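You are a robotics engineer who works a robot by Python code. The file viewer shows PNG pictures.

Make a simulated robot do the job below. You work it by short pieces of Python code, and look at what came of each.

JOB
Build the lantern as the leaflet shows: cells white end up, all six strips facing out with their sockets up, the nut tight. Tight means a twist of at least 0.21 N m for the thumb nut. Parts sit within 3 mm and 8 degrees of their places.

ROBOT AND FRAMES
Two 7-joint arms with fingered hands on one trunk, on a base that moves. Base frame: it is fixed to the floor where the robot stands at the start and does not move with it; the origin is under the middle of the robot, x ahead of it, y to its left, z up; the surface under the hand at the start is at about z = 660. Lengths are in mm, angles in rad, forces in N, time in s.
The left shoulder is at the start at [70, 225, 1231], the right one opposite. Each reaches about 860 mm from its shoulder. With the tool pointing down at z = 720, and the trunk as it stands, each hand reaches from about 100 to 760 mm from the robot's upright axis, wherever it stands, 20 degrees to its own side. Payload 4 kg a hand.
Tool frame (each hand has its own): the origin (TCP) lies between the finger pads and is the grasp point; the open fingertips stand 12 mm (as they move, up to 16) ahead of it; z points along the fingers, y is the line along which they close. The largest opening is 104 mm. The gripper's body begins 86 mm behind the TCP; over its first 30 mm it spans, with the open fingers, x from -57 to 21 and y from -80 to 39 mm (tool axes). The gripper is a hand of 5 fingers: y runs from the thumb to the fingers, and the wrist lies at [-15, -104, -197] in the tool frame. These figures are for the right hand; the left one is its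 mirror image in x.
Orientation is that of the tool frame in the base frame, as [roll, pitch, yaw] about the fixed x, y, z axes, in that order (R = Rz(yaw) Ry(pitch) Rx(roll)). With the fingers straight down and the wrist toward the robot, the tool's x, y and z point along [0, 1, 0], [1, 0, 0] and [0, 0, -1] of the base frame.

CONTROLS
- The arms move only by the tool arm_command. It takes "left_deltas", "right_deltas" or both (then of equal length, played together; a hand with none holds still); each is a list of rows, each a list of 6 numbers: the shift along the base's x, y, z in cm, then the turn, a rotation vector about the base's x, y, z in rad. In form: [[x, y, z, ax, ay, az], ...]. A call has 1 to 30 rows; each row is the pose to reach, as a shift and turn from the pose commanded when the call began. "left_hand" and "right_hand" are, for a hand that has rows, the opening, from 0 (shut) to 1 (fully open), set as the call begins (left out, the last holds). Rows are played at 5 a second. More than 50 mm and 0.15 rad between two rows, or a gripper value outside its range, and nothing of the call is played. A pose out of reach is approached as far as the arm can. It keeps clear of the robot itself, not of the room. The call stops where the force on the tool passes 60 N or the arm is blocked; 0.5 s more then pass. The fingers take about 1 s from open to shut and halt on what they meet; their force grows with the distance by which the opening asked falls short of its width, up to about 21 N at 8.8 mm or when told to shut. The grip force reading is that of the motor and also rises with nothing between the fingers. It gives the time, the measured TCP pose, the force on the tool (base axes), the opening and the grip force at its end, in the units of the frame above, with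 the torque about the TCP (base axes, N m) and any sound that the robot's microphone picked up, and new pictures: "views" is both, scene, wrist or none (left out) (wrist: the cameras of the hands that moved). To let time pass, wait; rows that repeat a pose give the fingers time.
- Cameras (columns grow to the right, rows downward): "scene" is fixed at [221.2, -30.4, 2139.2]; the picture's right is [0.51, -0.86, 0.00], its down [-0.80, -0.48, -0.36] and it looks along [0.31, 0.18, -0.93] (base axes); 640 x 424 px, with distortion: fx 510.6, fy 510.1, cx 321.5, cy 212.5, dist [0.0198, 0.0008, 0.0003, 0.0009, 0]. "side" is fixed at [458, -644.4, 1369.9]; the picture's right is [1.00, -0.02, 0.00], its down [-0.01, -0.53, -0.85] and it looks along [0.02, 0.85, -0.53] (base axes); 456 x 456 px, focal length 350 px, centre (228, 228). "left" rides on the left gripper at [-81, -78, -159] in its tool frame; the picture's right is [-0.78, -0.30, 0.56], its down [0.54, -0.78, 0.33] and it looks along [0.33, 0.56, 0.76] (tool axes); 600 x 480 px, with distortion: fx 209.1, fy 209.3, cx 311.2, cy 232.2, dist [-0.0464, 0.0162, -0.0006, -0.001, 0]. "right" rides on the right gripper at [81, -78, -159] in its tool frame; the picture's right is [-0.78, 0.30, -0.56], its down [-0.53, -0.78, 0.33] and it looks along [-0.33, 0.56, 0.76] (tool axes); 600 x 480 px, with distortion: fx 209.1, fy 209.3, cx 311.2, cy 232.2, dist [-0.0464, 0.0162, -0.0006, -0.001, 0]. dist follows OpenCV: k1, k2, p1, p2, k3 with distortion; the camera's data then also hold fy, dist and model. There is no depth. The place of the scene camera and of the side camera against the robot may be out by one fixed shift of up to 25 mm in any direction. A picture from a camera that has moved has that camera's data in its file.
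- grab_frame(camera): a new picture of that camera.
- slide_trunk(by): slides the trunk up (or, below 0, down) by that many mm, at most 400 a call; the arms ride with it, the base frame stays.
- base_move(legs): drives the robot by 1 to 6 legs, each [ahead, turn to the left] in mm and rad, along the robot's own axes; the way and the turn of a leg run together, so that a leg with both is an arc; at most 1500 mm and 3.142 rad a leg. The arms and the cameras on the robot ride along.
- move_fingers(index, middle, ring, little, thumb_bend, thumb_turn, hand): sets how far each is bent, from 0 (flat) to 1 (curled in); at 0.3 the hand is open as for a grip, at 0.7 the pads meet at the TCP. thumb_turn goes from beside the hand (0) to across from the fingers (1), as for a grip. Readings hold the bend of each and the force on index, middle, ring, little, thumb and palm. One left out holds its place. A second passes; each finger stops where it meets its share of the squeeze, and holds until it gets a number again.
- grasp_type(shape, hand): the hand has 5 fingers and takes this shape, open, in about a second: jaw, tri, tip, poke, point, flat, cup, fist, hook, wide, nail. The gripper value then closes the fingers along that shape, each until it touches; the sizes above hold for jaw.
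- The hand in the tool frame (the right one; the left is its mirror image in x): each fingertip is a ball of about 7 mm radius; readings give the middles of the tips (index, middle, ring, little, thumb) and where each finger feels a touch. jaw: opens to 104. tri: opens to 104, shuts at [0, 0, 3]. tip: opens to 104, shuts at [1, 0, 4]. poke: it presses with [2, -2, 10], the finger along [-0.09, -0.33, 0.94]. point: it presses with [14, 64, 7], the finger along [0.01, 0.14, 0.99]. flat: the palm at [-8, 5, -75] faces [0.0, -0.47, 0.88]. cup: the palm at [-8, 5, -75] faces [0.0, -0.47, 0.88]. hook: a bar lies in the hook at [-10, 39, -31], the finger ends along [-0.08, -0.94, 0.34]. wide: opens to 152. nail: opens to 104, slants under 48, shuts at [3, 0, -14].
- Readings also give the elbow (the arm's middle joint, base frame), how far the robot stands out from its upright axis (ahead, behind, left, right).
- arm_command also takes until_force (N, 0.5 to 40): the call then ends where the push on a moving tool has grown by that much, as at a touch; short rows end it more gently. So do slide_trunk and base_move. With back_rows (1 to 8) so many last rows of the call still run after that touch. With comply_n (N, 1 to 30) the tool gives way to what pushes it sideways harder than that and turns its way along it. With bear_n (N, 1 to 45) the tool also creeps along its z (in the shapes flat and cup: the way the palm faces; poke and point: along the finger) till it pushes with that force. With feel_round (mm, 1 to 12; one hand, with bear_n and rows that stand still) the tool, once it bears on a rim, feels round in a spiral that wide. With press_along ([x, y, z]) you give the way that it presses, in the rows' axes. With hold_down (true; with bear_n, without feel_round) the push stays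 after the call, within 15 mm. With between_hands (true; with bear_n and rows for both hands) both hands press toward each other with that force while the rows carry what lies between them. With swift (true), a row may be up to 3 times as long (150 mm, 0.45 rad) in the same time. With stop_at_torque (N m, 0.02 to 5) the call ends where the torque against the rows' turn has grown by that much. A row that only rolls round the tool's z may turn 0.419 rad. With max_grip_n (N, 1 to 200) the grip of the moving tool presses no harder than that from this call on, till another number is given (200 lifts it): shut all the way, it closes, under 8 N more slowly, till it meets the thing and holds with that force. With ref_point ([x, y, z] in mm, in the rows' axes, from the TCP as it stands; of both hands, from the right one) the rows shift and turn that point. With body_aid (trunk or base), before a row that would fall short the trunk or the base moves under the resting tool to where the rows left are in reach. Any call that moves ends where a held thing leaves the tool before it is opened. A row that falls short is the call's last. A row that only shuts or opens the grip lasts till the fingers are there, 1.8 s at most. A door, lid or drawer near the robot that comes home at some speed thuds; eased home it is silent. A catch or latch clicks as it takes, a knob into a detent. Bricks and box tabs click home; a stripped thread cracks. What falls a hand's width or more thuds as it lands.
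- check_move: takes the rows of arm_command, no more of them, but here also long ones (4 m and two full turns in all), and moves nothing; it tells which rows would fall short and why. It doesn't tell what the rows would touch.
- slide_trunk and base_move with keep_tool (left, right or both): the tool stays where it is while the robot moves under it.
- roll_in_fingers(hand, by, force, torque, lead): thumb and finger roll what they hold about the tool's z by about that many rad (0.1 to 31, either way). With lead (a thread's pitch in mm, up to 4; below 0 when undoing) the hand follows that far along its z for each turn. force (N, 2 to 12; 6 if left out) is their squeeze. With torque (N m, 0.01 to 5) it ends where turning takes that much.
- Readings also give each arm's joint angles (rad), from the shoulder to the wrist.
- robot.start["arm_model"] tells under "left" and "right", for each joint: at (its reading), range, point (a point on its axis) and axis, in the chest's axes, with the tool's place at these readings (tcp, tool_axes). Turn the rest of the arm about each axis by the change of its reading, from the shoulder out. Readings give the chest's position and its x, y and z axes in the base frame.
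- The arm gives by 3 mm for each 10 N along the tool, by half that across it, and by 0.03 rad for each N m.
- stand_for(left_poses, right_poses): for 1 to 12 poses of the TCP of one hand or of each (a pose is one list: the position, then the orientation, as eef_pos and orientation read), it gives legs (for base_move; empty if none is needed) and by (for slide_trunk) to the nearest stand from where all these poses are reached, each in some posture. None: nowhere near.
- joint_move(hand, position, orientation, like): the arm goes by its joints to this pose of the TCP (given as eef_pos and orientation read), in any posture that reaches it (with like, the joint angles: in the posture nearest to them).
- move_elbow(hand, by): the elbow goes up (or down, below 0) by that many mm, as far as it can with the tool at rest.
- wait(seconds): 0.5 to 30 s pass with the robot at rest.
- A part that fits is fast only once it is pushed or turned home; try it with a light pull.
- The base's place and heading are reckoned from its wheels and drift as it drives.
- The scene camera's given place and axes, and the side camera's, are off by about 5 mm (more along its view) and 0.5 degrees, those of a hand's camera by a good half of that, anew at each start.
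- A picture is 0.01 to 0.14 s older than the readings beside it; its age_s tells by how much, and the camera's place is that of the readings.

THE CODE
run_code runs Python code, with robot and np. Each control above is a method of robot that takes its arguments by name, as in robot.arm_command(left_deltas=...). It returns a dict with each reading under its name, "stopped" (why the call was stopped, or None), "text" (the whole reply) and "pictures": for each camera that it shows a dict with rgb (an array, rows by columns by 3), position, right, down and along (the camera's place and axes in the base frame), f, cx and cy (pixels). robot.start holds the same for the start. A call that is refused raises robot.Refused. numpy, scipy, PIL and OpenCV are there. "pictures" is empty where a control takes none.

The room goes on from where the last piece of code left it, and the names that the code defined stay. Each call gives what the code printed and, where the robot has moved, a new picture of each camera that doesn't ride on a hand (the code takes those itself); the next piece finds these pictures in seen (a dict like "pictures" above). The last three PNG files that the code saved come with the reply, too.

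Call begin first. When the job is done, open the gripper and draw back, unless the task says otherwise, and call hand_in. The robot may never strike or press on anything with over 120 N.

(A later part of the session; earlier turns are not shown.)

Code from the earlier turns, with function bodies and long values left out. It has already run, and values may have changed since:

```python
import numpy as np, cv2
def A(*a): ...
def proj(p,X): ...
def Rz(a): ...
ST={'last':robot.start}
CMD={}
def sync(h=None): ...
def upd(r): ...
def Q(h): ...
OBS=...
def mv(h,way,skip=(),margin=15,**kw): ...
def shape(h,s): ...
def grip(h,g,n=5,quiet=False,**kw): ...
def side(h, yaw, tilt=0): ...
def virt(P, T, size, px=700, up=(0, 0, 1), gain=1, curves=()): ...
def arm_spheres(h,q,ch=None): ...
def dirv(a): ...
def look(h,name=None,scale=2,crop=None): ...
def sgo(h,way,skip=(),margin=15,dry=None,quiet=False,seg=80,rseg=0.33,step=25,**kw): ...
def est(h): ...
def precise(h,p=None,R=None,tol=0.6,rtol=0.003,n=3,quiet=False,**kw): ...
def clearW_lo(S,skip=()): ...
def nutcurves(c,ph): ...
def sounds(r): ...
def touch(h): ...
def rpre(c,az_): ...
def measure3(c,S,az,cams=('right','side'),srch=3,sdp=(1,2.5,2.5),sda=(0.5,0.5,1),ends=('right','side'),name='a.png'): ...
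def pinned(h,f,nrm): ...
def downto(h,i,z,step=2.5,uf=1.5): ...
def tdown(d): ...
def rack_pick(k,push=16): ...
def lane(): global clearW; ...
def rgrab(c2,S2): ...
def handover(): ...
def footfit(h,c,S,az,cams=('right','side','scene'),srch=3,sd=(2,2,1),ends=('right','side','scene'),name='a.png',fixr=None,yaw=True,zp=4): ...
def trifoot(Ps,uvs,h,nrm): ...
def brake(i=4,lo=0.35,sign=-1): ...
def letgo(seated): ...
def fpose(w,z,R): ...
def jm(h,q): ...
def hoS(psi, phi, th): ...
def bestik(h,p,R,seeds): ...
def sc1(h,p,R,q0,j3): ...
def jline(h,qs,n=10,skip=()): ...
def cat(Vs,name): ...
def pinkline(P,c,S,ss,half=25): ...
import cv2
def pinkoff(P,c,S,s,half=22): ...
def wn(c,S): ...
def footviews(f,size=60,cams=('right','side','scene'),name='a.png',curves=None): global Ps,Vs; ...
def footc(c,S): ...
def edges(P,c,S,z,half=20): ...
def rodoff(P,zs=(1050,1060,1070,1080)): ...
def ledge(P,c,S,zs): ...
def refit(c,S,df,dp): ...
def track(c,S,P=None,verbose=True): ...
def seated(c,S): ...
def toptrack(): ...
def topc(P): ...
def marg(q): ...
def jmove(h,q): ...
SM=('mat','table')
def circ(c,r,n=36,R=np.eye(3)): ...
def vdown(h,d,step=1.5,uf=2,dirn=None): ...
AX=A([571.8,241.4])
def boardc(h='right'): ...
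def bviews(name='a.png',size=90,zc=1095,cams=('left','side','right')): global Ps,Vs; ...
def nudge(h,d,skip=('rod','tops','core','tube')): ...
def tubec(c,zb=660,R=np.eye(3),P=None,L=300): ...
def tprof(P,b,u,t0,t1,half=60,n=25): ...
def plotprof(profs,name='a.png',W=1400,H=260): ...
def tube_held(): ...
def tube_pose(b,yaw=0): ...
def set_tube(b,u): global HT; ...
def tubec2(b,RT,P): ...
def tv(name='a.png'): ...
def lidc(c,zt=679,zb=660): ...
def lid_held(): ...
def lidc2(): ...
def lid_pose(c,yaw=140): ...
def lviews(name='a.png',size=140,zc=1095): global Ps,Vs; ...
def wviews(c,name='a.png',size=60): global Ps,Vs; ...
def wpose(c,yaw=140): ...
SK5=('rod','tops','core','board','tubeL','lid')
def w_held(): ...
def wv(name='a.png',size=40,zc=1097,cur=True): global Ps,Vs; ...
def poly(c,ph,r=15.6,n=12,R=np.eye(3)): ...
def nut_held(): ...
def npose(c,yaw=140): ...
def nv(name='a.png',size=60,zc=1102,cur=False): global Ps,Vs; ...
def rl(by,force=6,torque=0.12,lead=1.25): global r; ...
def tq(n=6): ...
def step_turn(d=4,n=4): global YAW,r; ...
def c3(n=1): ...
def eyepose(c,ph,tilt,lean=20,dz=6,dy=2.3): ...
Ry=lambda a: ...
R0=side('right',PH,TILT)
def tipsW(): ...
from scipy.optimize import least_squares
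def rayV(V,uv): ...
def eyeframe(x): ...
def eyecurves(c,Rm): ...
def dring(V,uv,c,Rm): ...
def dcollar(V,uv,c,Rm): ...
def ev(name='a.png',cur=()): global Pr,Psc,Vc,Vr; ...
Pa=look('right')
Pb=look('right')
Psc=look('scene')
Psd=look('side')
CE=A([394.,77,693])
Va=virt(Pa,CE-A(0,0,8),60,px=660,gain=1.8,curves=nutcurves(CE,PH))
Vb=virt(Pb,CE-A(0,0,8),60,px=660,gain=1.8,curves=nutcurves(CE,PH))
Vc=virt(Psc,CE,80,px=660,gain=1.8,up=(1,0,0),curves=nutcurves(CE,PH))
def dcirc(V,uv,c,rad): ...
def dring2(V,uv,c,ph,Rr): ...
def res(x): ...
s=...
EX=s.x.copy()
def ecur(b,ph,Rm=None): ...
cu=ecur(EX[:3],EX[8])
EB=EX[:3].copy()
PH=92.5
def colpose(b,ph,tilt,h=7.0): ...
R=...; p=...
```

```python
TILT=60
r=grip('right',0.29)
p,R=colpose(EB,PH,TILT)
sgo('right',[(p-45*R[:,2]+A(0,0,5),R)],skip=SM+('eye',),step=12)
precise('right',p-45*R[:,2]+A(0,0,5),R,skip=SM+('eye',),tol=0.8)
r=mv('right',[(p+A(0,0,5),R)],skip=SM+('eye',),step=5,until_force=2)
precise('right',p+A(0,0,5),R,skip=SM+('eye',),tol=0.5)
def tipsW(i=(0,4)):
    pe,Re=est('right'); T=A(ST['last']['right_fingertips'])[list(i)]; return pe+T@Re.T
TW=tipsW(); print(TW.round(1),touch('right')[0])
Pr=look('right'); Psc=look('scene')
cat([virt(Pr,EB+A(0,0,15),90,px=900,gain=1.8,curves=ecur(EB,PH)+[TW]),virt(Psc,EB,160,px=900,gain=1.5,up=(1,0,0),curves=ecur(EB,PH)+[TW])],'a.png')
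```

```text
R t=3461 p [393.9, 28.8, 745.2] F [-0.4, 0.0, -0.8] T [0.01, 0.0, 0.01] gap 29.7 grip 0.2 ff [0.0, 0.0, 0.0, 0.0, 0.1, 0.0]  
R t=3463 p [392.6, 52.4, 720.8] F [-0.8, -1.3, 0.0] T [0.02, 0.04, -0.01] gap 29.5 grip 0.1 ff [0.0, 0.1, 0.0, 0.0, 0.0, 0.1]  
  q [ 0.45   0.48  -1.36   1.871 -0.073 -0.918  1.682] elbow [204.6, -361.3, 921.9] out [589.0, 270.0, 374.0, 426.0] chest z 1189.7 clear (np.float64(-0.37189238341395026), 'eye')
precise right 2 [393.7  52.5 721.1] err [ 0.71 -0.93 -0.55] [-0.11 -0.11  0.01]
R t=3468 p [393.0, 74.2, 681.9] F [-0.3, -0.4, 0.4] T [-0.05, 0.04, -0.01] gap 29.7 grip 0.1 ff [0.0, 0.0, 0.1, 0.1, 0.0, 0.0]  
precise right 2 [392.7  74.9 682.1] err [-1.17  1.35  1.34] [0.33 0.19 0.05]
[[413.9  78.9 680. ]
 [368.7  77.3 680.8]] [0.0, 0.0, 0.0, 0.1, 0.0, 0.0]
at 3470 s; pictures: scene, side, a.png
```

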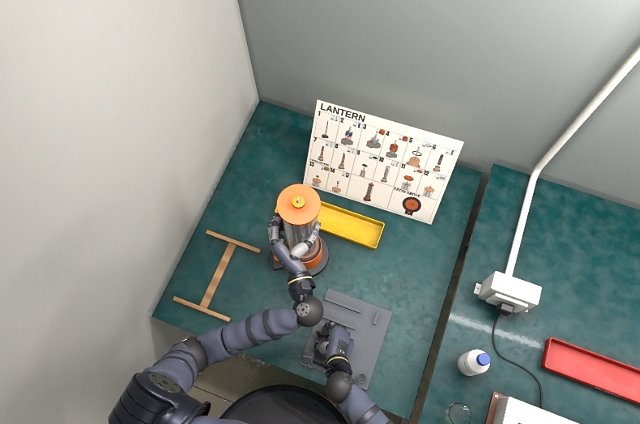

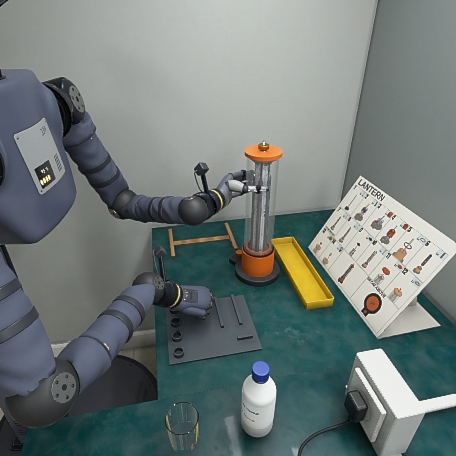

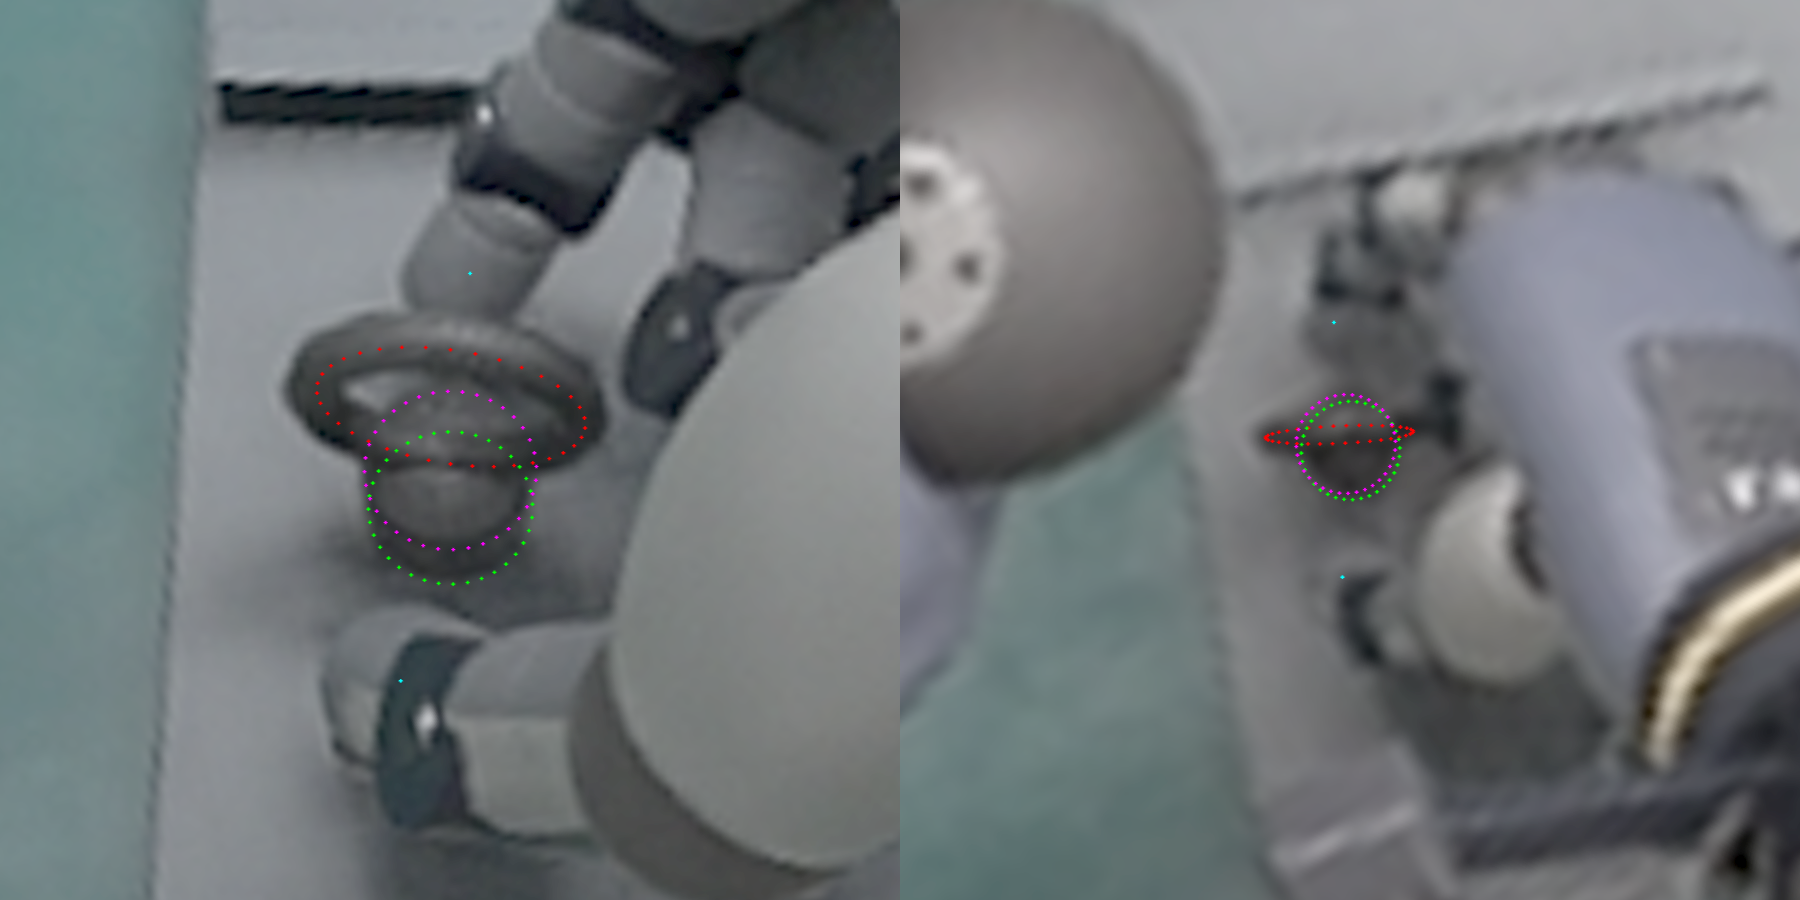

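```python
precise('right',p+A(0,0,3),R,skip=SM+('eye',),tol=0.5)
r=vdown('right',5,step=0.7,uf=1.2)
pe=est('right')[0]; print(pe.round(1),p.round(1),tipsW().round(1))
zt=pe[2]
```

```text
precise right 2 [392.7  74.9 680.1] err [ 0.89  0.33 -0.62] [-0.16 -0.17  0.01]
vdown [393.7  75.5 678.2] F [0.4, -0.2, 0.4] ff [0.0, 0.0, 0.0, 0.1, 0.8, 0.0] stopped in row 4 (right hand): the force on the tool changed by as much as was asked; the commanded pose now lies on the row's line, as far along as the tool got []
[393.7  75.5 678.2] [392.7  74.9 677.1] [[416.2  78.  674.9]
 [370.9  76.5 675.4]]
at 3474 s; pictures: scene, side
```

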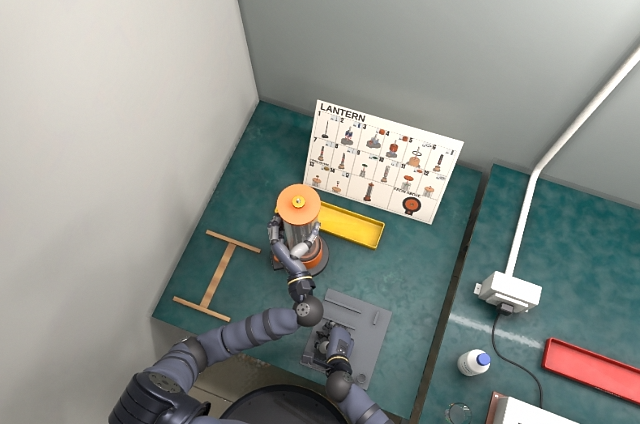

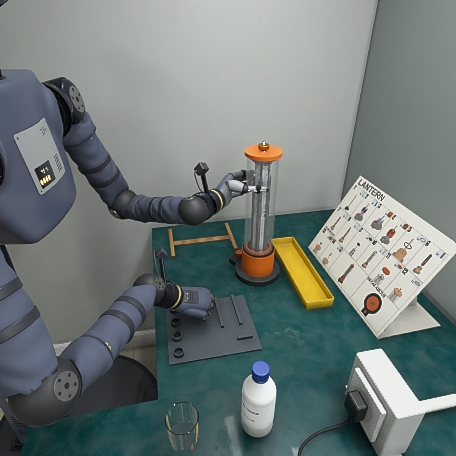

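```python
precise('right',A([392.9,74.9,678.5]),R,skip=SM+('eye',),tol=0.5,n=4)
r=upd(robot.wait(seconds=0.5)); print(touch('right')[0],r['right_mean force'],tipsW().round(1))
r=grip('right',0.0,max_grip_n=5)
r=upd(robot.wait(seconds=1.0)); print(touch('right'),r['right_mean force'],r['right_finger_gap'])
TW=tipsW(); print(TW.round(1))
Pr=look('right'); Psc=look('scene')
cat([virt(Pr,EB+A(0,0,15),70,px=900,gain=1.8,curves=ecur(EB,PH)+[TW]),virt(Psc,EB,120,px=900,gain=1.5,up=(1,0,0),curves=ecur(EB,PH)+[TW])],'a.png')
```

```text
precise right 3 [392.9  74.9 678.5] err [ 0.64  0.17 -0.01] [ 0.04 -0.42  0.01]
[0.1, 0.0, 0.1, 0.0, 1.2, 0.0] [0.3, 0.25, 1.6] [[415.9  77.7 675.3]
 [370.4  76.2 677.1]]
R t=3480 p [394.9, 75.9, 680.5] F [0.3, 1.2, 2.8] T [0.0, 0.02, 0.05] gap 0.0 grip 4.9 ff [0.1, 0.0, 0.1, 0.0, 1.2, 0.0]  
[[0.0, 0.0, 0.0, 0.0, 3.2, 0.0], [[0.9, 11.1, 5.6], [-8.4, -3.5, -55.3], [-23.9, -6.2, -64.5], [-38.7, -6.8, -68.9], [1.0, -15.1, 4.6]], [None, None, None, None, [-4.6, -19.3, 12.1]]] [0.51, 0.32, 3.51] 0.0
[[405.   80.  675.8]
 [378.8  78.4 676.5]]
at 3481 s; pictures: scene, side, a.png
```

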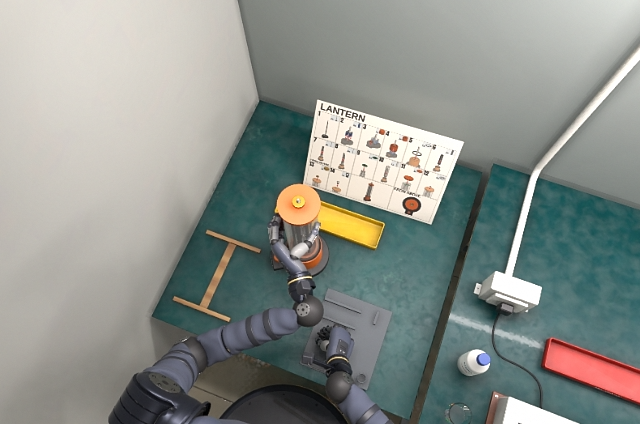

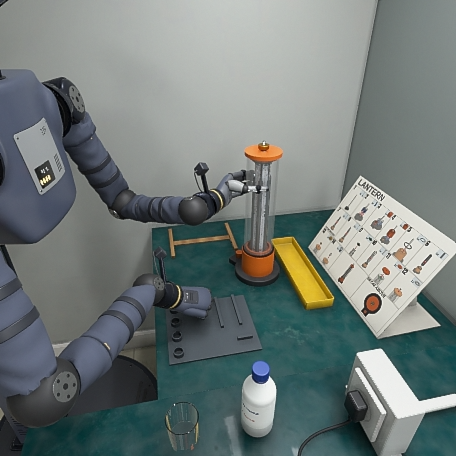

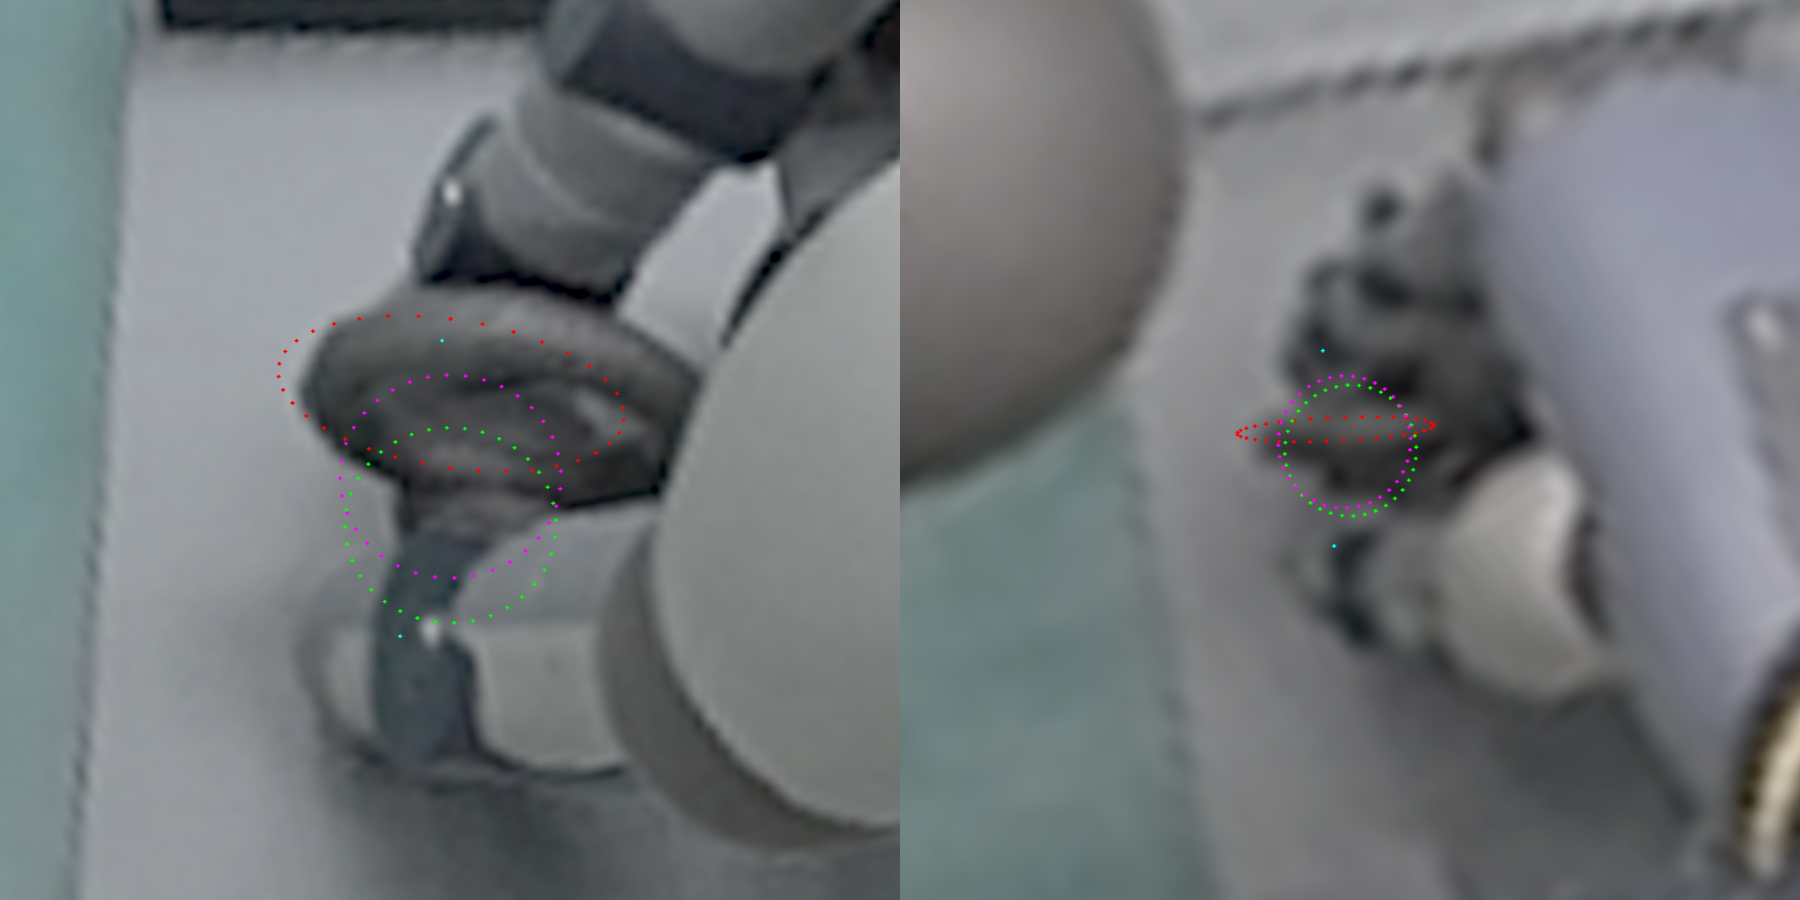

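```python
print(ST['last']['right_bend'],ST['last']['right_finger_force'])
r=grip('right',0.17); print(touch('right'))
Pr1=look('right')
r=grip('right',0.30); sync('right')
p,R=CMD['right']
r=mv('right',[(p+A(0,0,4),R)],skip=SM+('eye',),step=3)
Pr=look('right'); Psc=look('scene'); TW=tipsW()
cat([virt(Pr1,EB+A(0,0,15),70,px=660,gain=1.8,curves=ecur(EB,PH)),virt(Pr,EB+A(0,0,15),70,px=660,gain=1.8,curves=ecur(EB,PH)+[TW]),virt(Psc,EB,120,px=660,gain=1.5,up=(1,0,0),curves=ecur(EB,PH)+[TW])],'a.png')
```

```text
[0.62, 0.99, 1.0, 1.0, 0.7, 1.0] 5.0
R t=3483 p [393.7, 75.3, 678.9] F [0.6, -0.6, 2.8] T [-0.02, 0.02, -0.04] gap 17.5 grip 0.1 ff [0.1, 0.0, 0.1, 0.0, 1.4, 0.2]  
[[0.1, 0.0, 0.1, 0.0, 1.4, 0.2], [[0.8, 12.5, 3.1], [-7.9, -2.4, -45.9], [-25.0, -7.2, -55.7], [-36.9, -7.8, -61.7], [0.9, -17.0, 2.6]], [None, None, None, None, [-5.7, -19.9, 10.9]]]
R t=3485 p [393.8, 75.2, 679.0] F [0.1, 0.3, 1.0] T [0.0, 0.04, -0.01] gap 27.1 grip 0.1 ff [0.0, 0.0, 0.1, 0.0, 1.5, 0.1]  
R t=3486 p [393.0, 74.3, 681.2] F [0.0, 0.2, -0.7] T [-0.03, 0.0, 0.02] gap 28.7 grip 0.0 ff [0.0, 0.1, 0.1, 0.0, 0.0, 0.0]
at 3486 s; pictures: scene, side, a.png
```

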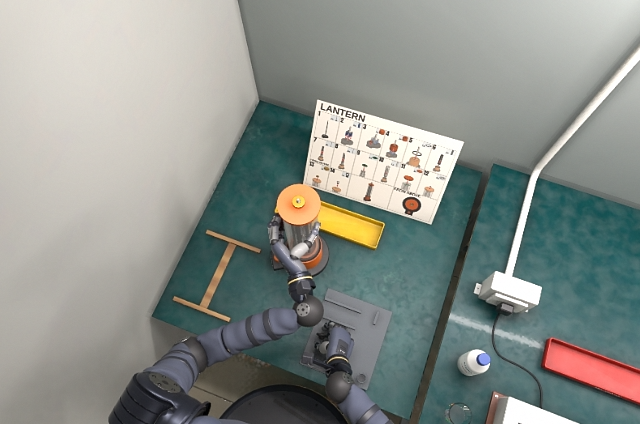

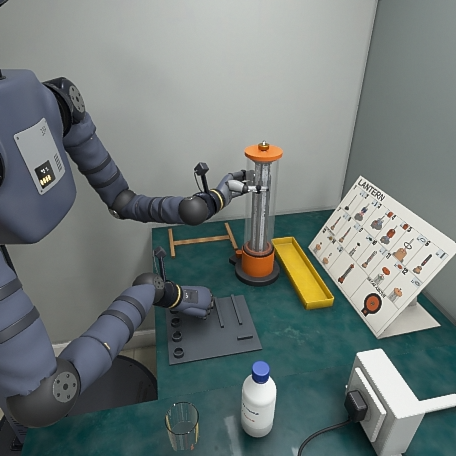

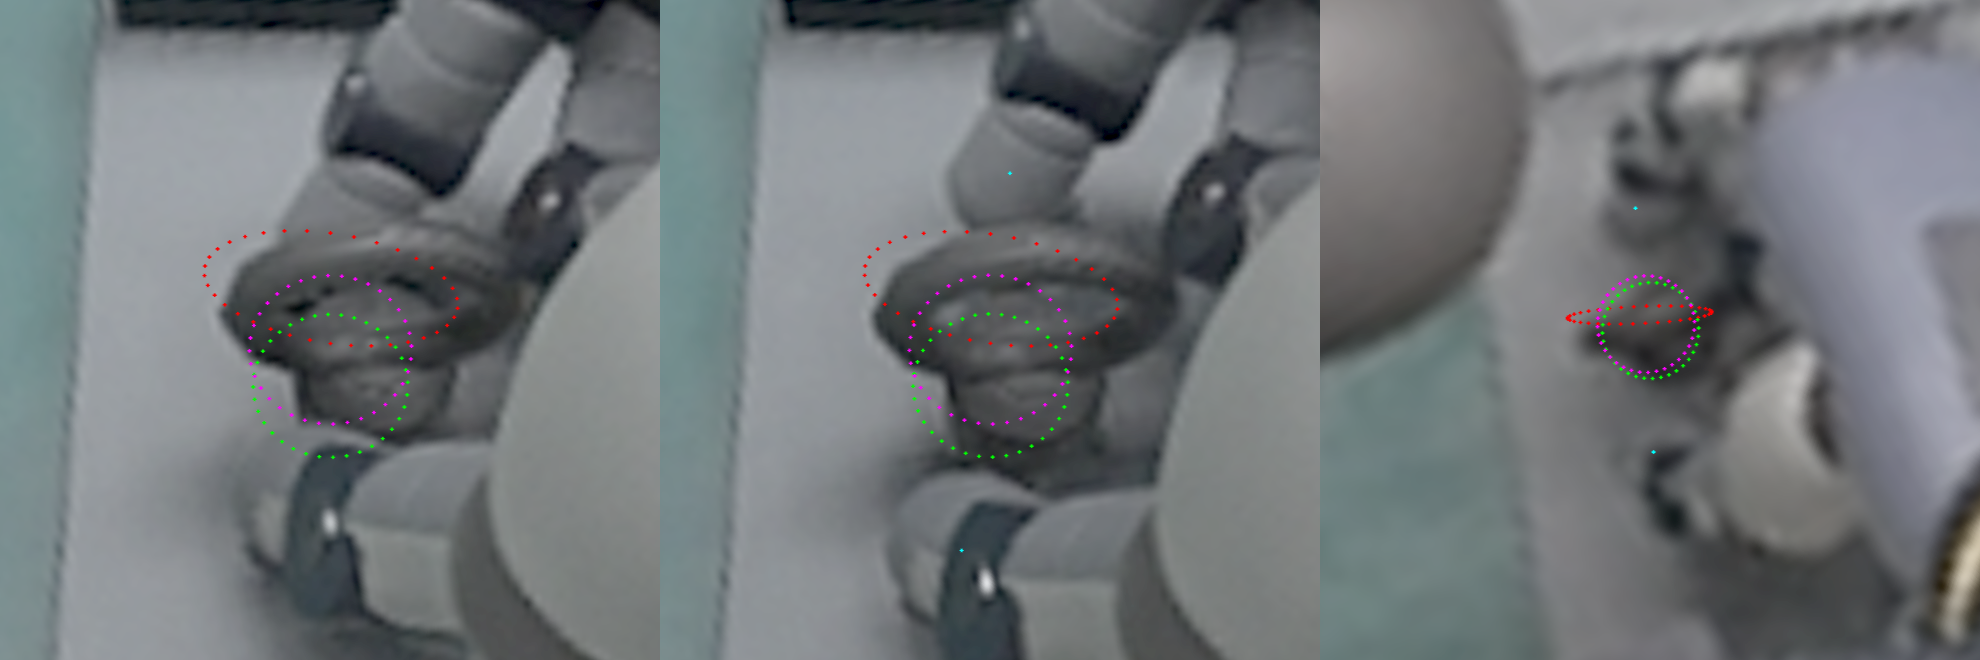

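```python
r=grip('right',0.36); sync('right'); p,R=CMD['right']
r=mv('right',[(p-20*R[:,2]+A(0,-4,0),R),(p-50*R[:,2]+A(0,-4,0),R)],skip=SM+('eye',),step=6)
Pa=look('right'); Psc=look('scene')
EB=A([393.3,72.5,667.1]); PH=108
Va=virt(Pa,EB+A(0,0,17),60,px=800,gain=1.8,curves=ecur(EB,PH)); Vc=virt(Psc,EB+A(0,0,17),80,px=800,gain=1.8,up=(1,0,0),curves=ecur(EB,PH))
cat([Va,Vc],'a.png')
```

```text
R t=3487 p [393.0, 74.3, 681.0] F [-0.4, -0.5, 0.0] T [-0.02, 0.0, -0.03] gap 34.8 grip 0.0 ff [0.1, 0.1, 0.0, 0.0, 0.1, 0.0]  
R t=3490 p [393.2, 45.9, 725.3] F [-0.2, -0.6, -0.3] T [0.02, -0.04, -0.01] gap 35.9 grip 0.2 ff [0.1, 0.0, 0.1, 0.0, 0.0, 0.1]
at 3490 s; pictures: scene, side, a.png
```

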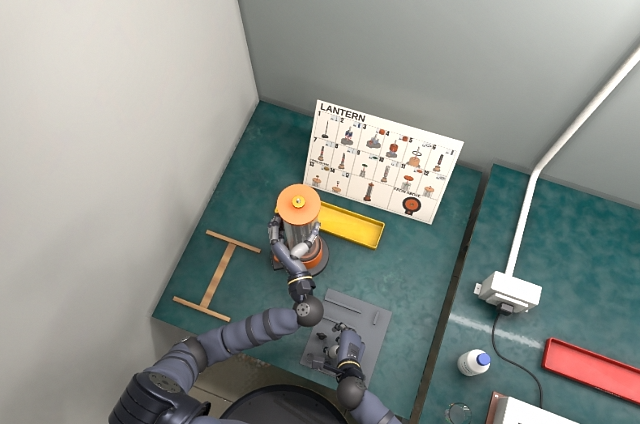

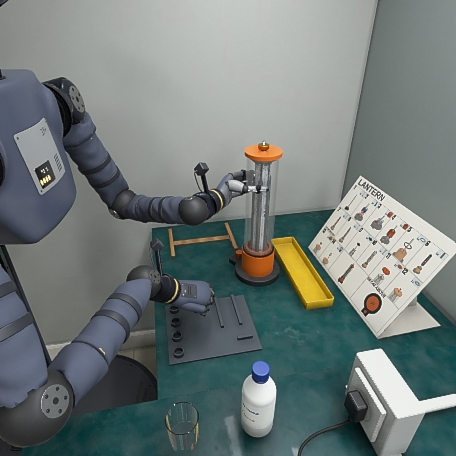

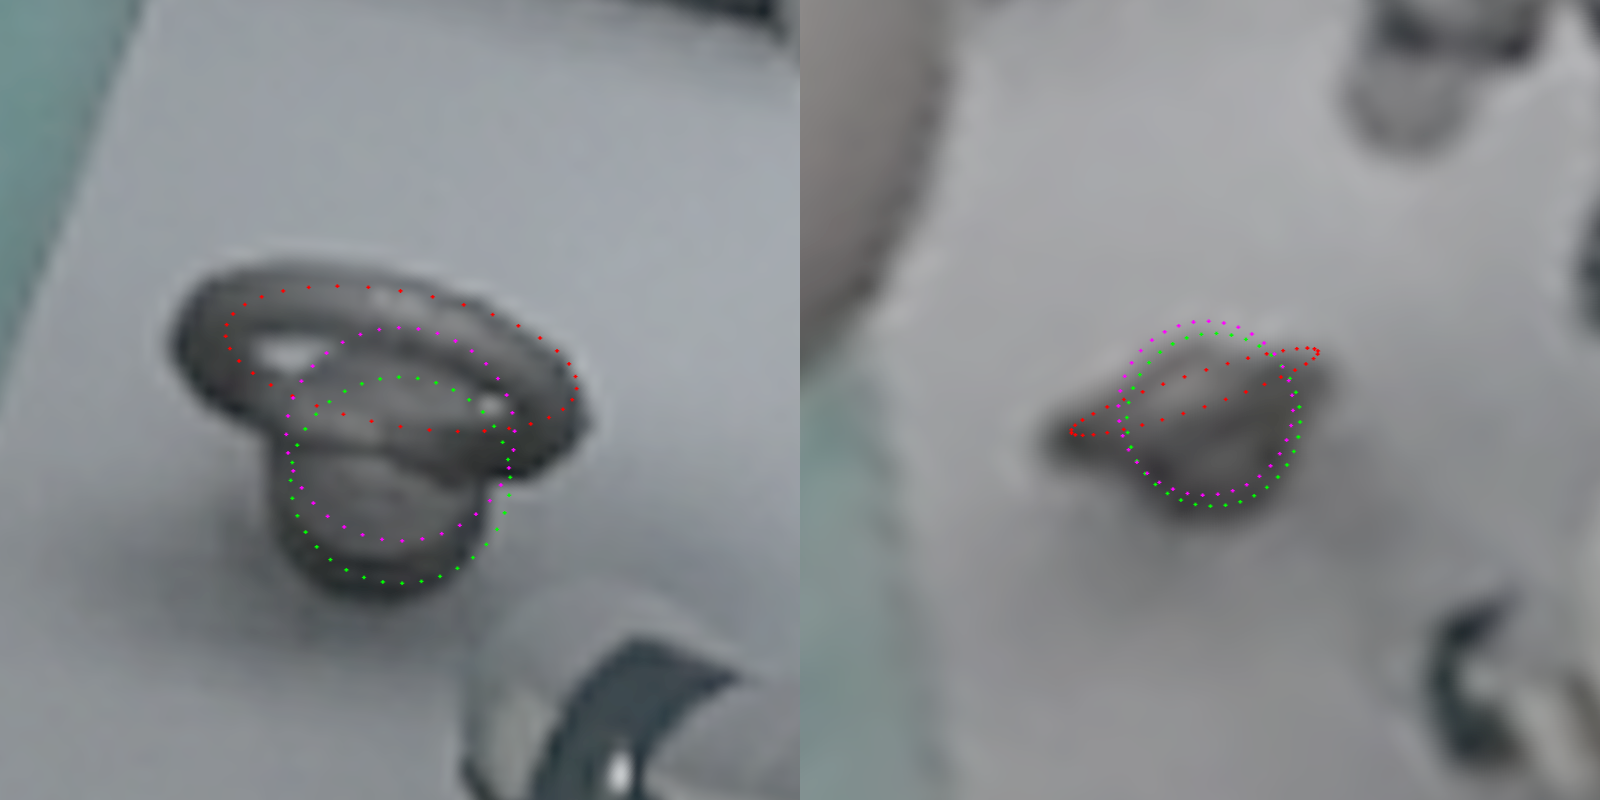

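```python
EB=A([391.4,73.5,667.1]); PH=107
p,R=colpose(EB,PH,TILT,h=26.0)
d=sgo('right',[(p-40*R[:,2],R),(p,R)],skip=SM+('eye',),dry=(Q('right'),CMD['right'],None))
r=grip('right',0.2,max_grip_n=4)
sgo('right',[(p-40*R[:,2],R)],skip=SM+('eye',),step=8)
precise('right',p-40*R[:,2],R,skip=SM+('eye',),tol=0.8)
r=mv('right',[(p,R)],skip=SM+('eye',),step=5,until_force=2)
precise('right',p,R,skip=SM+('eye',),tol=0.5,n=4)
TW=tipsW(); print(TW.round(1),TW.mean(0).round(1),touch('right')[0])
Pr=look('right'); Psc=look('scene')
cat([virt(Pr,EB+A(0,0,20),70,px=900,gain=1.8,curves=ecur(EB,PH)+[TW]),virt(Psc,EB,120,px=900,gain=1.5,up=(1,0,0),curves=ecur(EB,PH)+[TW])],'a.png')
```

```text
dry [392.  72. 696.] (44.9, 'arm') 0 elbow moves [-27] [ 0.4   0.43 -1.25  1.73  0.19 -0.71  1.22] elbow [ 197. -345.  909.] arm/body 80 109
R t=3492 p [393.2, 46.4, 725.3] F [0.5, 0.7, -1.5] T [-0.02, 0.0, -0.02] gap 21.7 grip 0.0 ff [0.0, 0.1, 0.0, 0.0, 0.1, 0.0]  
R t=3494 p [396.7, 53.2, 733.2] F [0.9, -0.4, 0.5] T [0.0, -0.04, -0.01] gap 20.1 grip 0.1 ff [0.1, 0.1, 0.1, 0.0, 0.0, 0.1]  
  q [ 0.464  0.506 -1.253  1.85   0.264 -0.773  1.236] elbow [208.5, -367.0, 926.6] out [589.0, 270.0, 373.0, 438.0] chest z 1189.1 clear (np.float64(8.552922336479647), 'eye')
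precise right 2 [397.8  52.4 730.7] err [-0.   -0.45 -0.41] [-0.17  0.03  0.15]
R t=3499 p [392.0, 70.4, 695.4] F [0.4, -0.4, -0.1] T [0.0, 0.02, -0.02] gap 18.5 grip 0.0 ff [0.1, 0.1, 0.1, 0.1, 0.0, 0.0]  
precise right 3 [392.   71.5 696.1] err [-0.47  1.18 -1.28] [-0.2   0.11  0.19]
[[407.2  81.1 691.8]
 [373.6  68.5 692.6]] [390.4  74.8 692.2] [0.0, 0.1, 0.0, 0.0, 0.0, 0.1]
at 3502 s; pictures: scene, side, a.png
```

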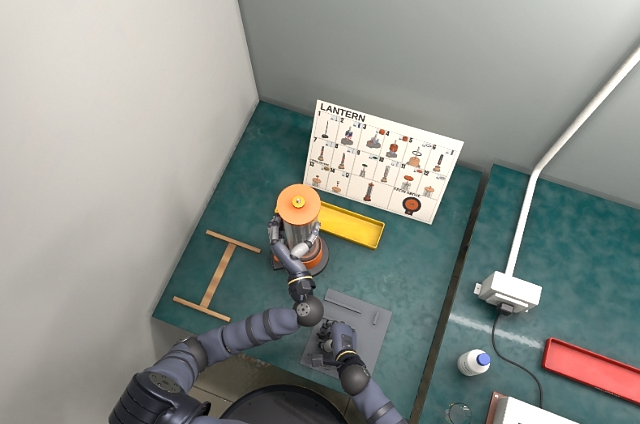

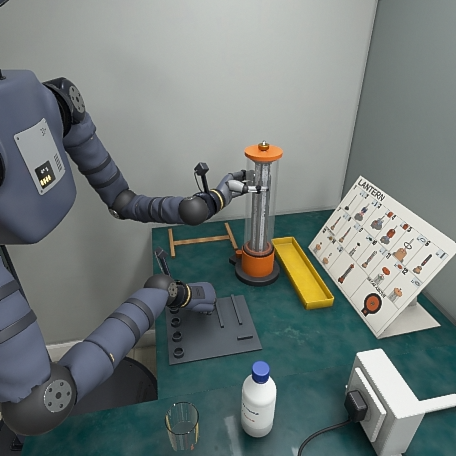

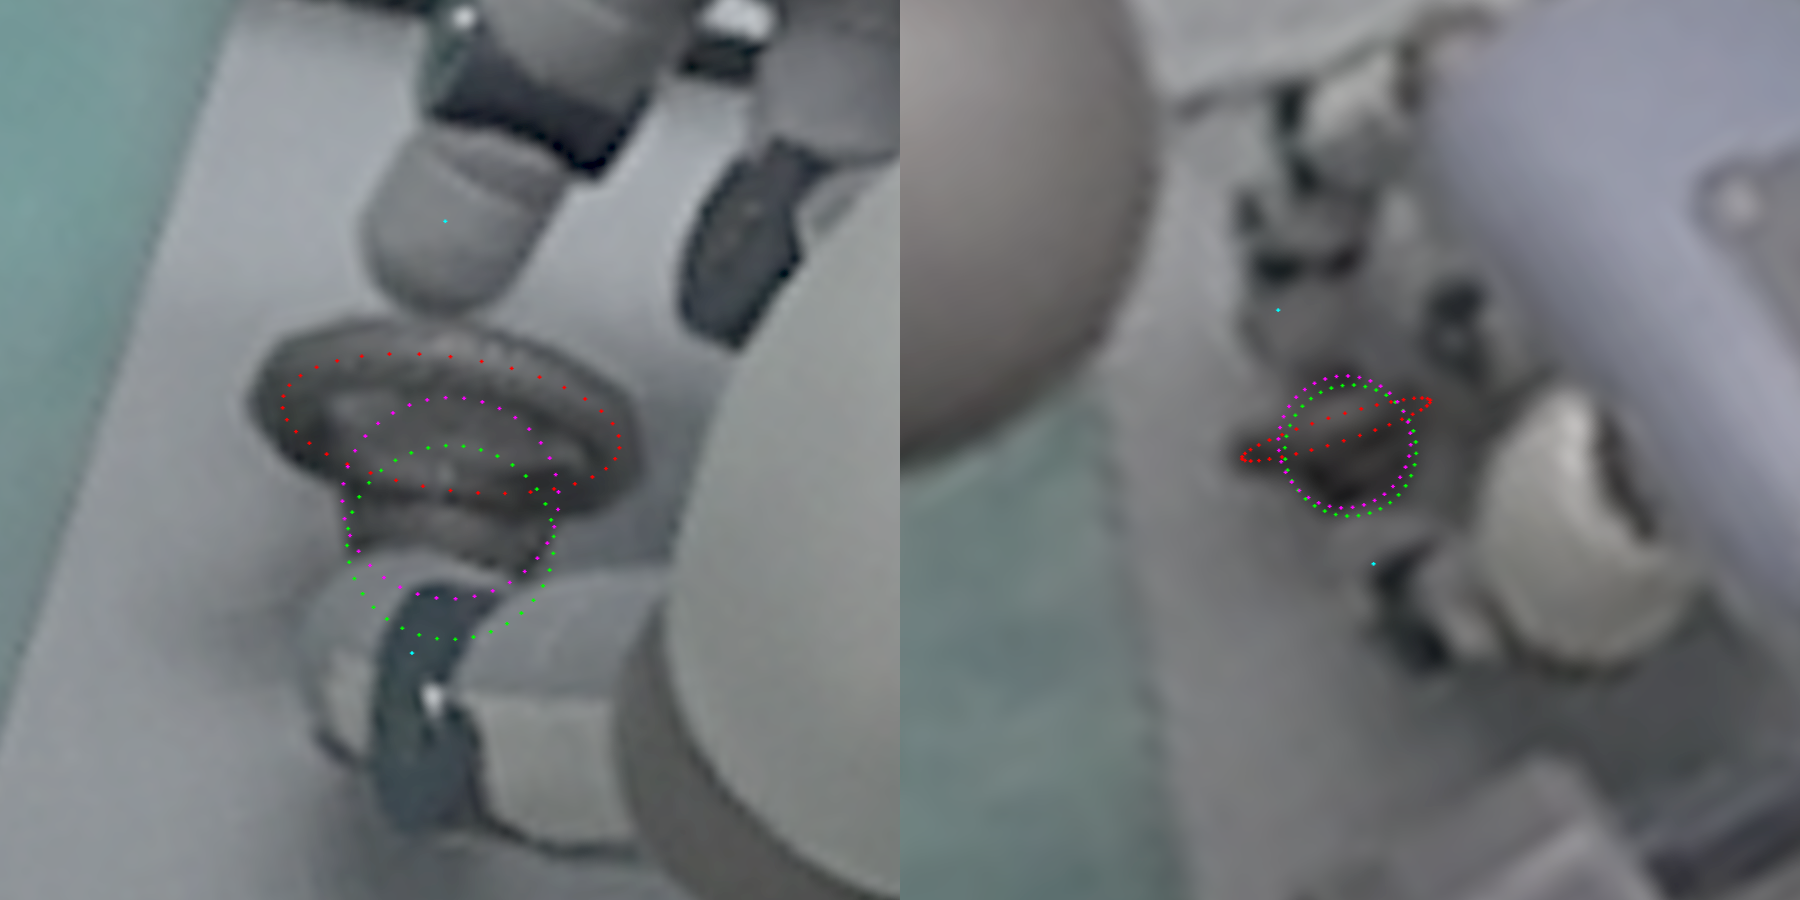

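```python
r=grip('right',0.0,max_grip_n=4)
r=upd(robot.wait(seconds=0.6)); print(touch('right'),r['right_mean force'],r['right_finger_gap'])
Pr1=look('right'); TW1=tipsW()
sync('right'); p,R=CMD['right']
r=mv('right',[(p+A(0,0,22),R)],skip=SM+('eye',),step=2.5)
r=upd(robot.wait(seconds=1.5)); print(touch('right'),r['right_mean force'],r['right_finger_gap'])
TW=tipsW(); print(TW.round(1),TW.mean(0).round(1))
Pr=look('right'); Psd=look('side')
bh=TW.mean(0)+A(0,0,-32)
cat([virt(Pr1,EB+A(0,0,20),70,px=660,gain=1.8,curves=ecur(EB,PH)+[TW1]),virt(Pr,bh+A(0,0,20),70,px=660,gain=1.8,curves=ecur(bh,PH)+[TW]),virt(Psd,bh+A(0,0,20),100,px=660,gain=1.5,curves=ecur(bh,PH)+[TW])],'a.png')
```

```text
R t=3503 p [392.2, 72.8, 695.0] F [0.6, -0.2, 1.1] T [0.0, 0.03, 0.02] gap 0.1 grip 3.8 ff [0.0, 0.0, 0.0, 0.1, 0.0, 0.1]  
[[0.1, 0.1, 0.0, 0.0, 0.0, 0.0], [[1.0, 5.8, 4.6], [-7.7, -3.3, -52.7], [-25.0, -6.3, -61.3], [-37.7, -7.1, -66.5], [-1.2, -8.2, 4.4]], [None, None, None, None, [-6.8, -26.2, 10.5]]] [-0.11, 0.14, 0.24] 0.1
R t=3508 p [390.4, 72.6, 716.9] F [0.0, 0.8, 0.1] T [0.02, -0.02, 0.05] gap 0.1 grip 4.1 ff [0.0, 0.1, 0.1, 0.0, 0.1, 0.1]  
[[0.0, 0.1, 0.0, 0.0, 0.1, 0.0], [[1.0, 5.8, 4.6], [-8.6, -3.7, -53.3], [-24.9, -6.1, -61.1], [-37.7, -7.1, -66.5], [-1.2, -8.2, 4.4]], [None, None, None, None, [-6.8, -26.2, 10.5]]] [-0.1, -0.06, -0.16] 0.1
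[[395.9  77.7 713.7]
 [383.1  71.7 712.8]] [389.5  74.7 713.2]
at 3510 s; pictures: scene, side, a.png
```

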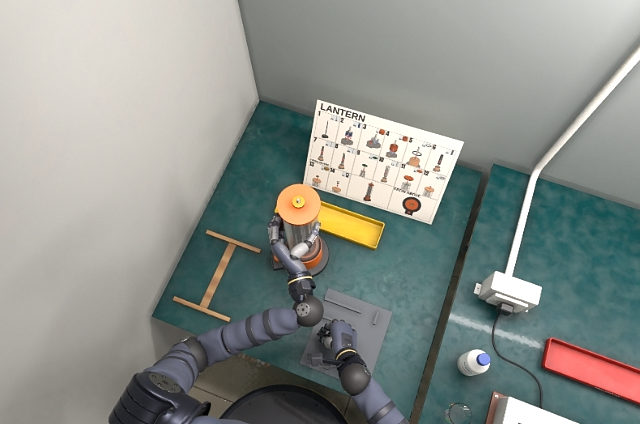

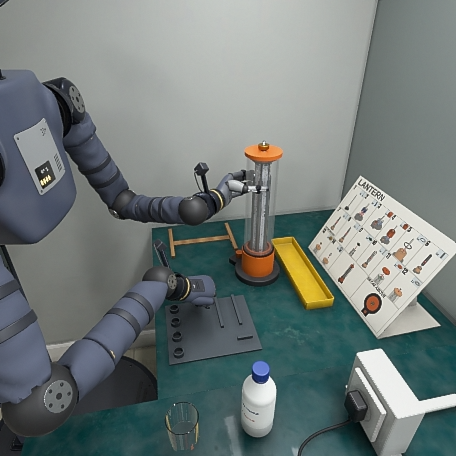

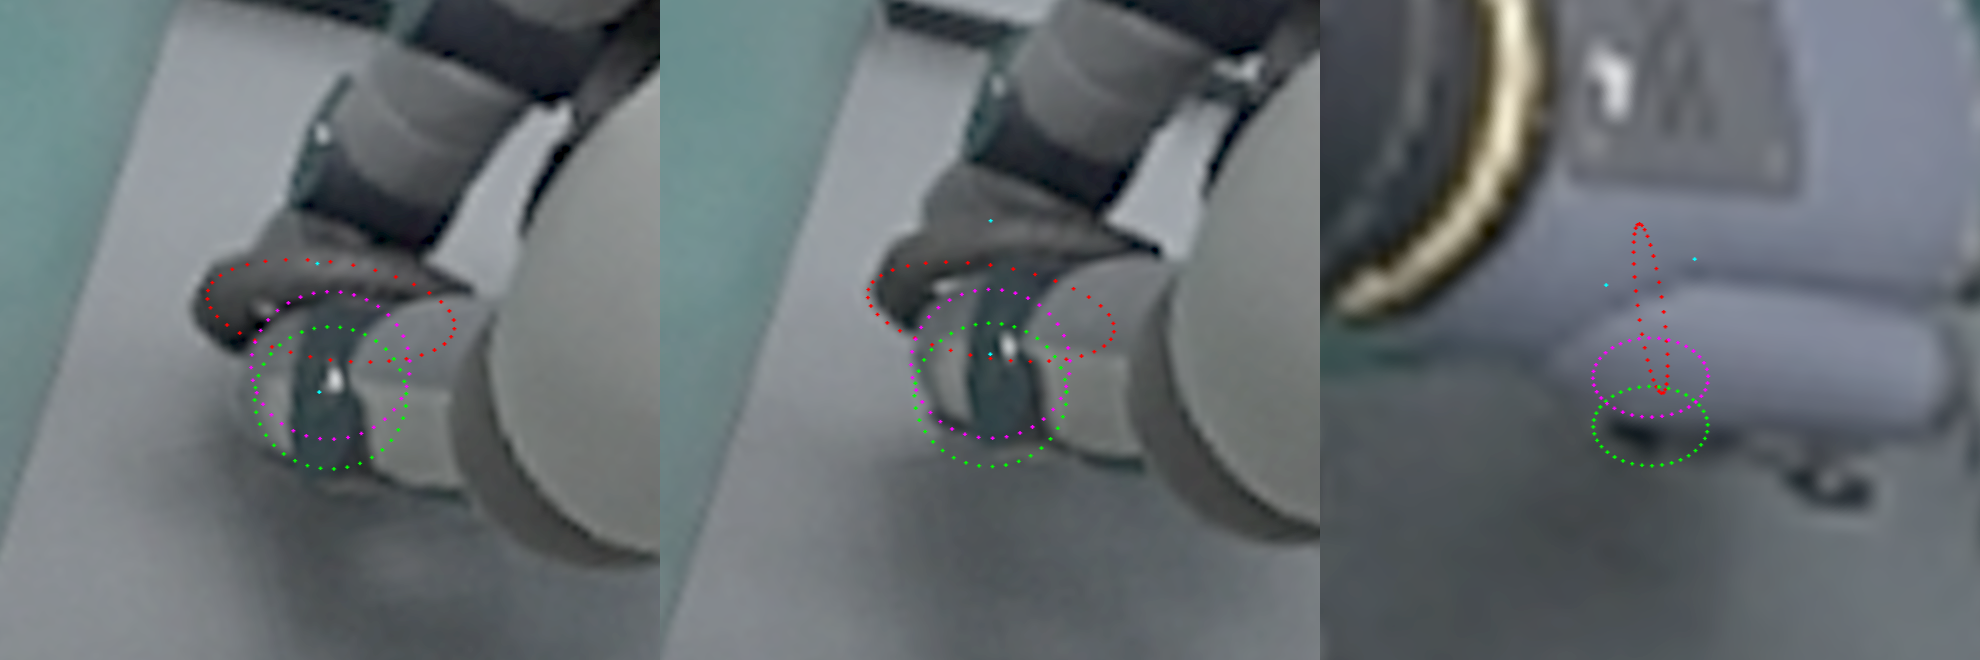

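```python
HE=A([-0.1,-1.2,4.5])   # middle between the tips, tool frame
def hookpose(c,yaw,tilt=None):
    Rr=side('right',yaw,TILT if tilt is None else tilt); return A(c)-Rr@HE,Rr
wayUp=[hookpose([400,50,760],107),hookpose([490,-40,840],110),hookpose([570,-50,1000],115),hookpose([590,70,1170],125),hookpose([*AX,1165],130)]
d=(Q('right'),CMD['right'],None)
for w in wayUp:
    d=sgo('right',[w],skip=('eye',),dry=d[:3])
d=sgo('right',[hookpose([*AX,1122],130)],skip=SK5,dry=d[:3]); d1=d
for y in (115,100,85,70):
    print(y,end=' '); d=sgo('right',[hookpose([*AX,1110],y)],skip=SK5,dry=d[:3],rseg=0.15)
d=d1
for y in (145,160):
    print(y,end=' '); d=sgo('right',[hookpose([*AX,1110],y)],skip=SK5,dry=d[:3],rseg=0.15)
```

```text
dry [402.  48. 764.] (30.2, 'mat') 0 elbow moves [] [ 0.49  0.53 -1.22  1.94  0.32 -0.85  1.22] elbow [ 215. -376.  933.] arm/body 60 128
dry [492. -42. 844.] (39.5, 'arm') 0 elbow moves [-44] [ 0.49  0.59 -0.76  1.89  0.87 -1.01  0.64] elbow [ 216. -397.  948.] arm/body 56 201
dry [ 572.  -51. 1004.] (56.4, 'dev') 0 elbow moves [-44] [ 0.8   0.33 -0.43  1.69  1.02 -1.5   0.43] elbow [ 309. -324.  983.] arm/body 67 201
dry [ 592.   69. 1174.] (77.1, 'dev') 0 elbow moves [] [ 1.31  0.02 -0.5   1.26  1.09 -1.63  0.45] elbow [ 394. -220. 1122.] arm/body 172 218
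dry [ 574.  241. 1169.] (61.5, 'rod') 0 elbow moves [25] [ 1.54 -0.26 -0.84  0.82  1.26 -1.3   0.44] elbow [ 386. -124. 1194.] arm/body 227 195
dry [ 574.  241. 1126.] (127.9, 'arm') 0 elbow moves [] [ 1.45 -0.24 -0.88  0.9   1.23 -1.26  0.45] elbow [ 387. -133. 1163.] arm/body 239 196
115 dry [ 574.  240. 1114.] (116.9, 'arm') 0 elbow moves [] [ 1.4  -0.17 -0.97  1.12  1.02 -1.24  0.86] elbow [ 390. -151. 1145.] arm/body 216 200
100 dry [ 573.  239. 1114.] (117.0, 'arm') 0 elbow moves [] [ 1.4  -0.17 -1.03  1.24  0.82 -1.32  1.24] elbow [ 390. -151. 1145.] arm/body 215 200
85 dry [ 573.  239. 1114.] (116.7, 'arm') 0 elbow moves [] [ 1.42 -0.21 -1.08  1.28  0.65 -1.45  1.54] elbow [ 387. -137. 1150.] arm/body 226 196
70 dry [ 572.  239. 1114.] (113.0, 'arm') 0 elbow moves [] [ 1.44 -0.29 -1.12  1.24  0.53 -1.61  1.79] elbow [ 380. -112. 1158.] arm/body 247 189
145 dry [ 574.  241. 1114.] (115.9, 'arm') 0.0 elbow moves [25] [ 1.59 -0.3  -1.05  0.54  1.68 -1.24 -0.01] elbow [ 380. -109. 1204.] arm/body 286 189
160 dry [ 574.  242. 1114.] (115.3, 'arm') 0.08 elbow moves [] [ 1.72 -0.34 -1.57  0.35  2.4  -1.28 -0.39] elbow [ 371.  -95. 1235.] arm/body 322 181
at 3510 s; pictures: none, as the robot has not moved
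```

```python
sgo('right',[wayUp[0]],skip=('eye',),step=8)
OBS_eye=OBS.pop('eye')
clearW=clearW_lo
for w in wayUp[1:4]:
    sgo('right',[w],step=14)
    print(touch('right')[0],sounds(ST['last']))
Pr=look('right'); Psd=look('side'); Pl=look('left'); TW=tipsW(); bh=TW.mean(0)+A(0,0,-32)
cat([virt(P,bh+A(0,0,20),80,px=660,gain=1.5,curves=ecur(bh,125)+[TW]) for P in (Pl,Psd,Pr)],'a.png')
```

```text
R t=3511 p [399.8, 47.8, 765.2] F [0.2, 0.3, 0.1] T [-0.01, 0.03, -0.01] gap 0.1 grip 4.3 ff [0.1, 0.0, 0.0, 0.0, 0.0, 0.1]  
  q [ 0.492  0.534 -1.223  1.937  0.311 -0.848  1.223] elbow [211.7, -378.9, 937.6] out [589.0, 270.0, 374.0, 448.0] chest z 1190.5 clear (np.float64(41.358552735265434), 'eye')
R t=3516 p [491.6, -43.2, 845.3] F [-0.4, 0.0, -0.4] T [0.01, 0.03, -0.01] gap 0.1 grip 3.9 ff [0.0, 0.0, 0.0, 0.1, 0.1, 0.1]  
  q [ 0.408  0.517 -0.634  1.897  0.831 -1.087  0.562] elbow [200.5, -379.8, 927.2] out [589.0, 270.0, 374.0, 454.0] chest z 1190.4 clear (np.float64(67.76299015257155), 'dev')
[0.0, 0.0, 0.0, 0.1, 0.1, 0.1] []
R t=3521 p [571.0, -53.2, 1003.4] F [-0.1, -1.0, -0.7] T [0.0, 0.0, -0.04] gap 0.1 grip 4.0 ff [0.0, 0.0, 0.0, 0.0, 0.1, 0.1]  
  q [ 0.794  0.337 -0.433  1.7    1.016 -1.492  0.442] elbow [305.4, -327.4, 984.9] out [636.0, 270.0, 374.0, 399.0] chest z 1190.8 clear (np.float64(66.5062131139168), 'dev')
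[0.0, 0.0, 0.0, 0.0, 0.1, 0.1] []
R t=3525 p [590.4, 66.4, 1173.7] F [1.2, -0.1, -0.5] T [-0.01, 0.01, -0.02] gap 0.1 grip 3.9 ff [0.1, 0.1, 0.0, 0.1, 0.0, 0.1]  
  q [ 1.365  0.112 -0.654  1.283  1.232 -1.534  0.503] elbow [393.2, -250.4, 1136.3] out [664.0, 270.0, 374.0, 324.0] chest z 1188.5 clear (np.float64(147.32956536134475), 'lid')
[0.1, 0.1, 0.0, 0.1, 0.0, 0.1] []
at 3525 s; pictures: scene, side, a.png
```

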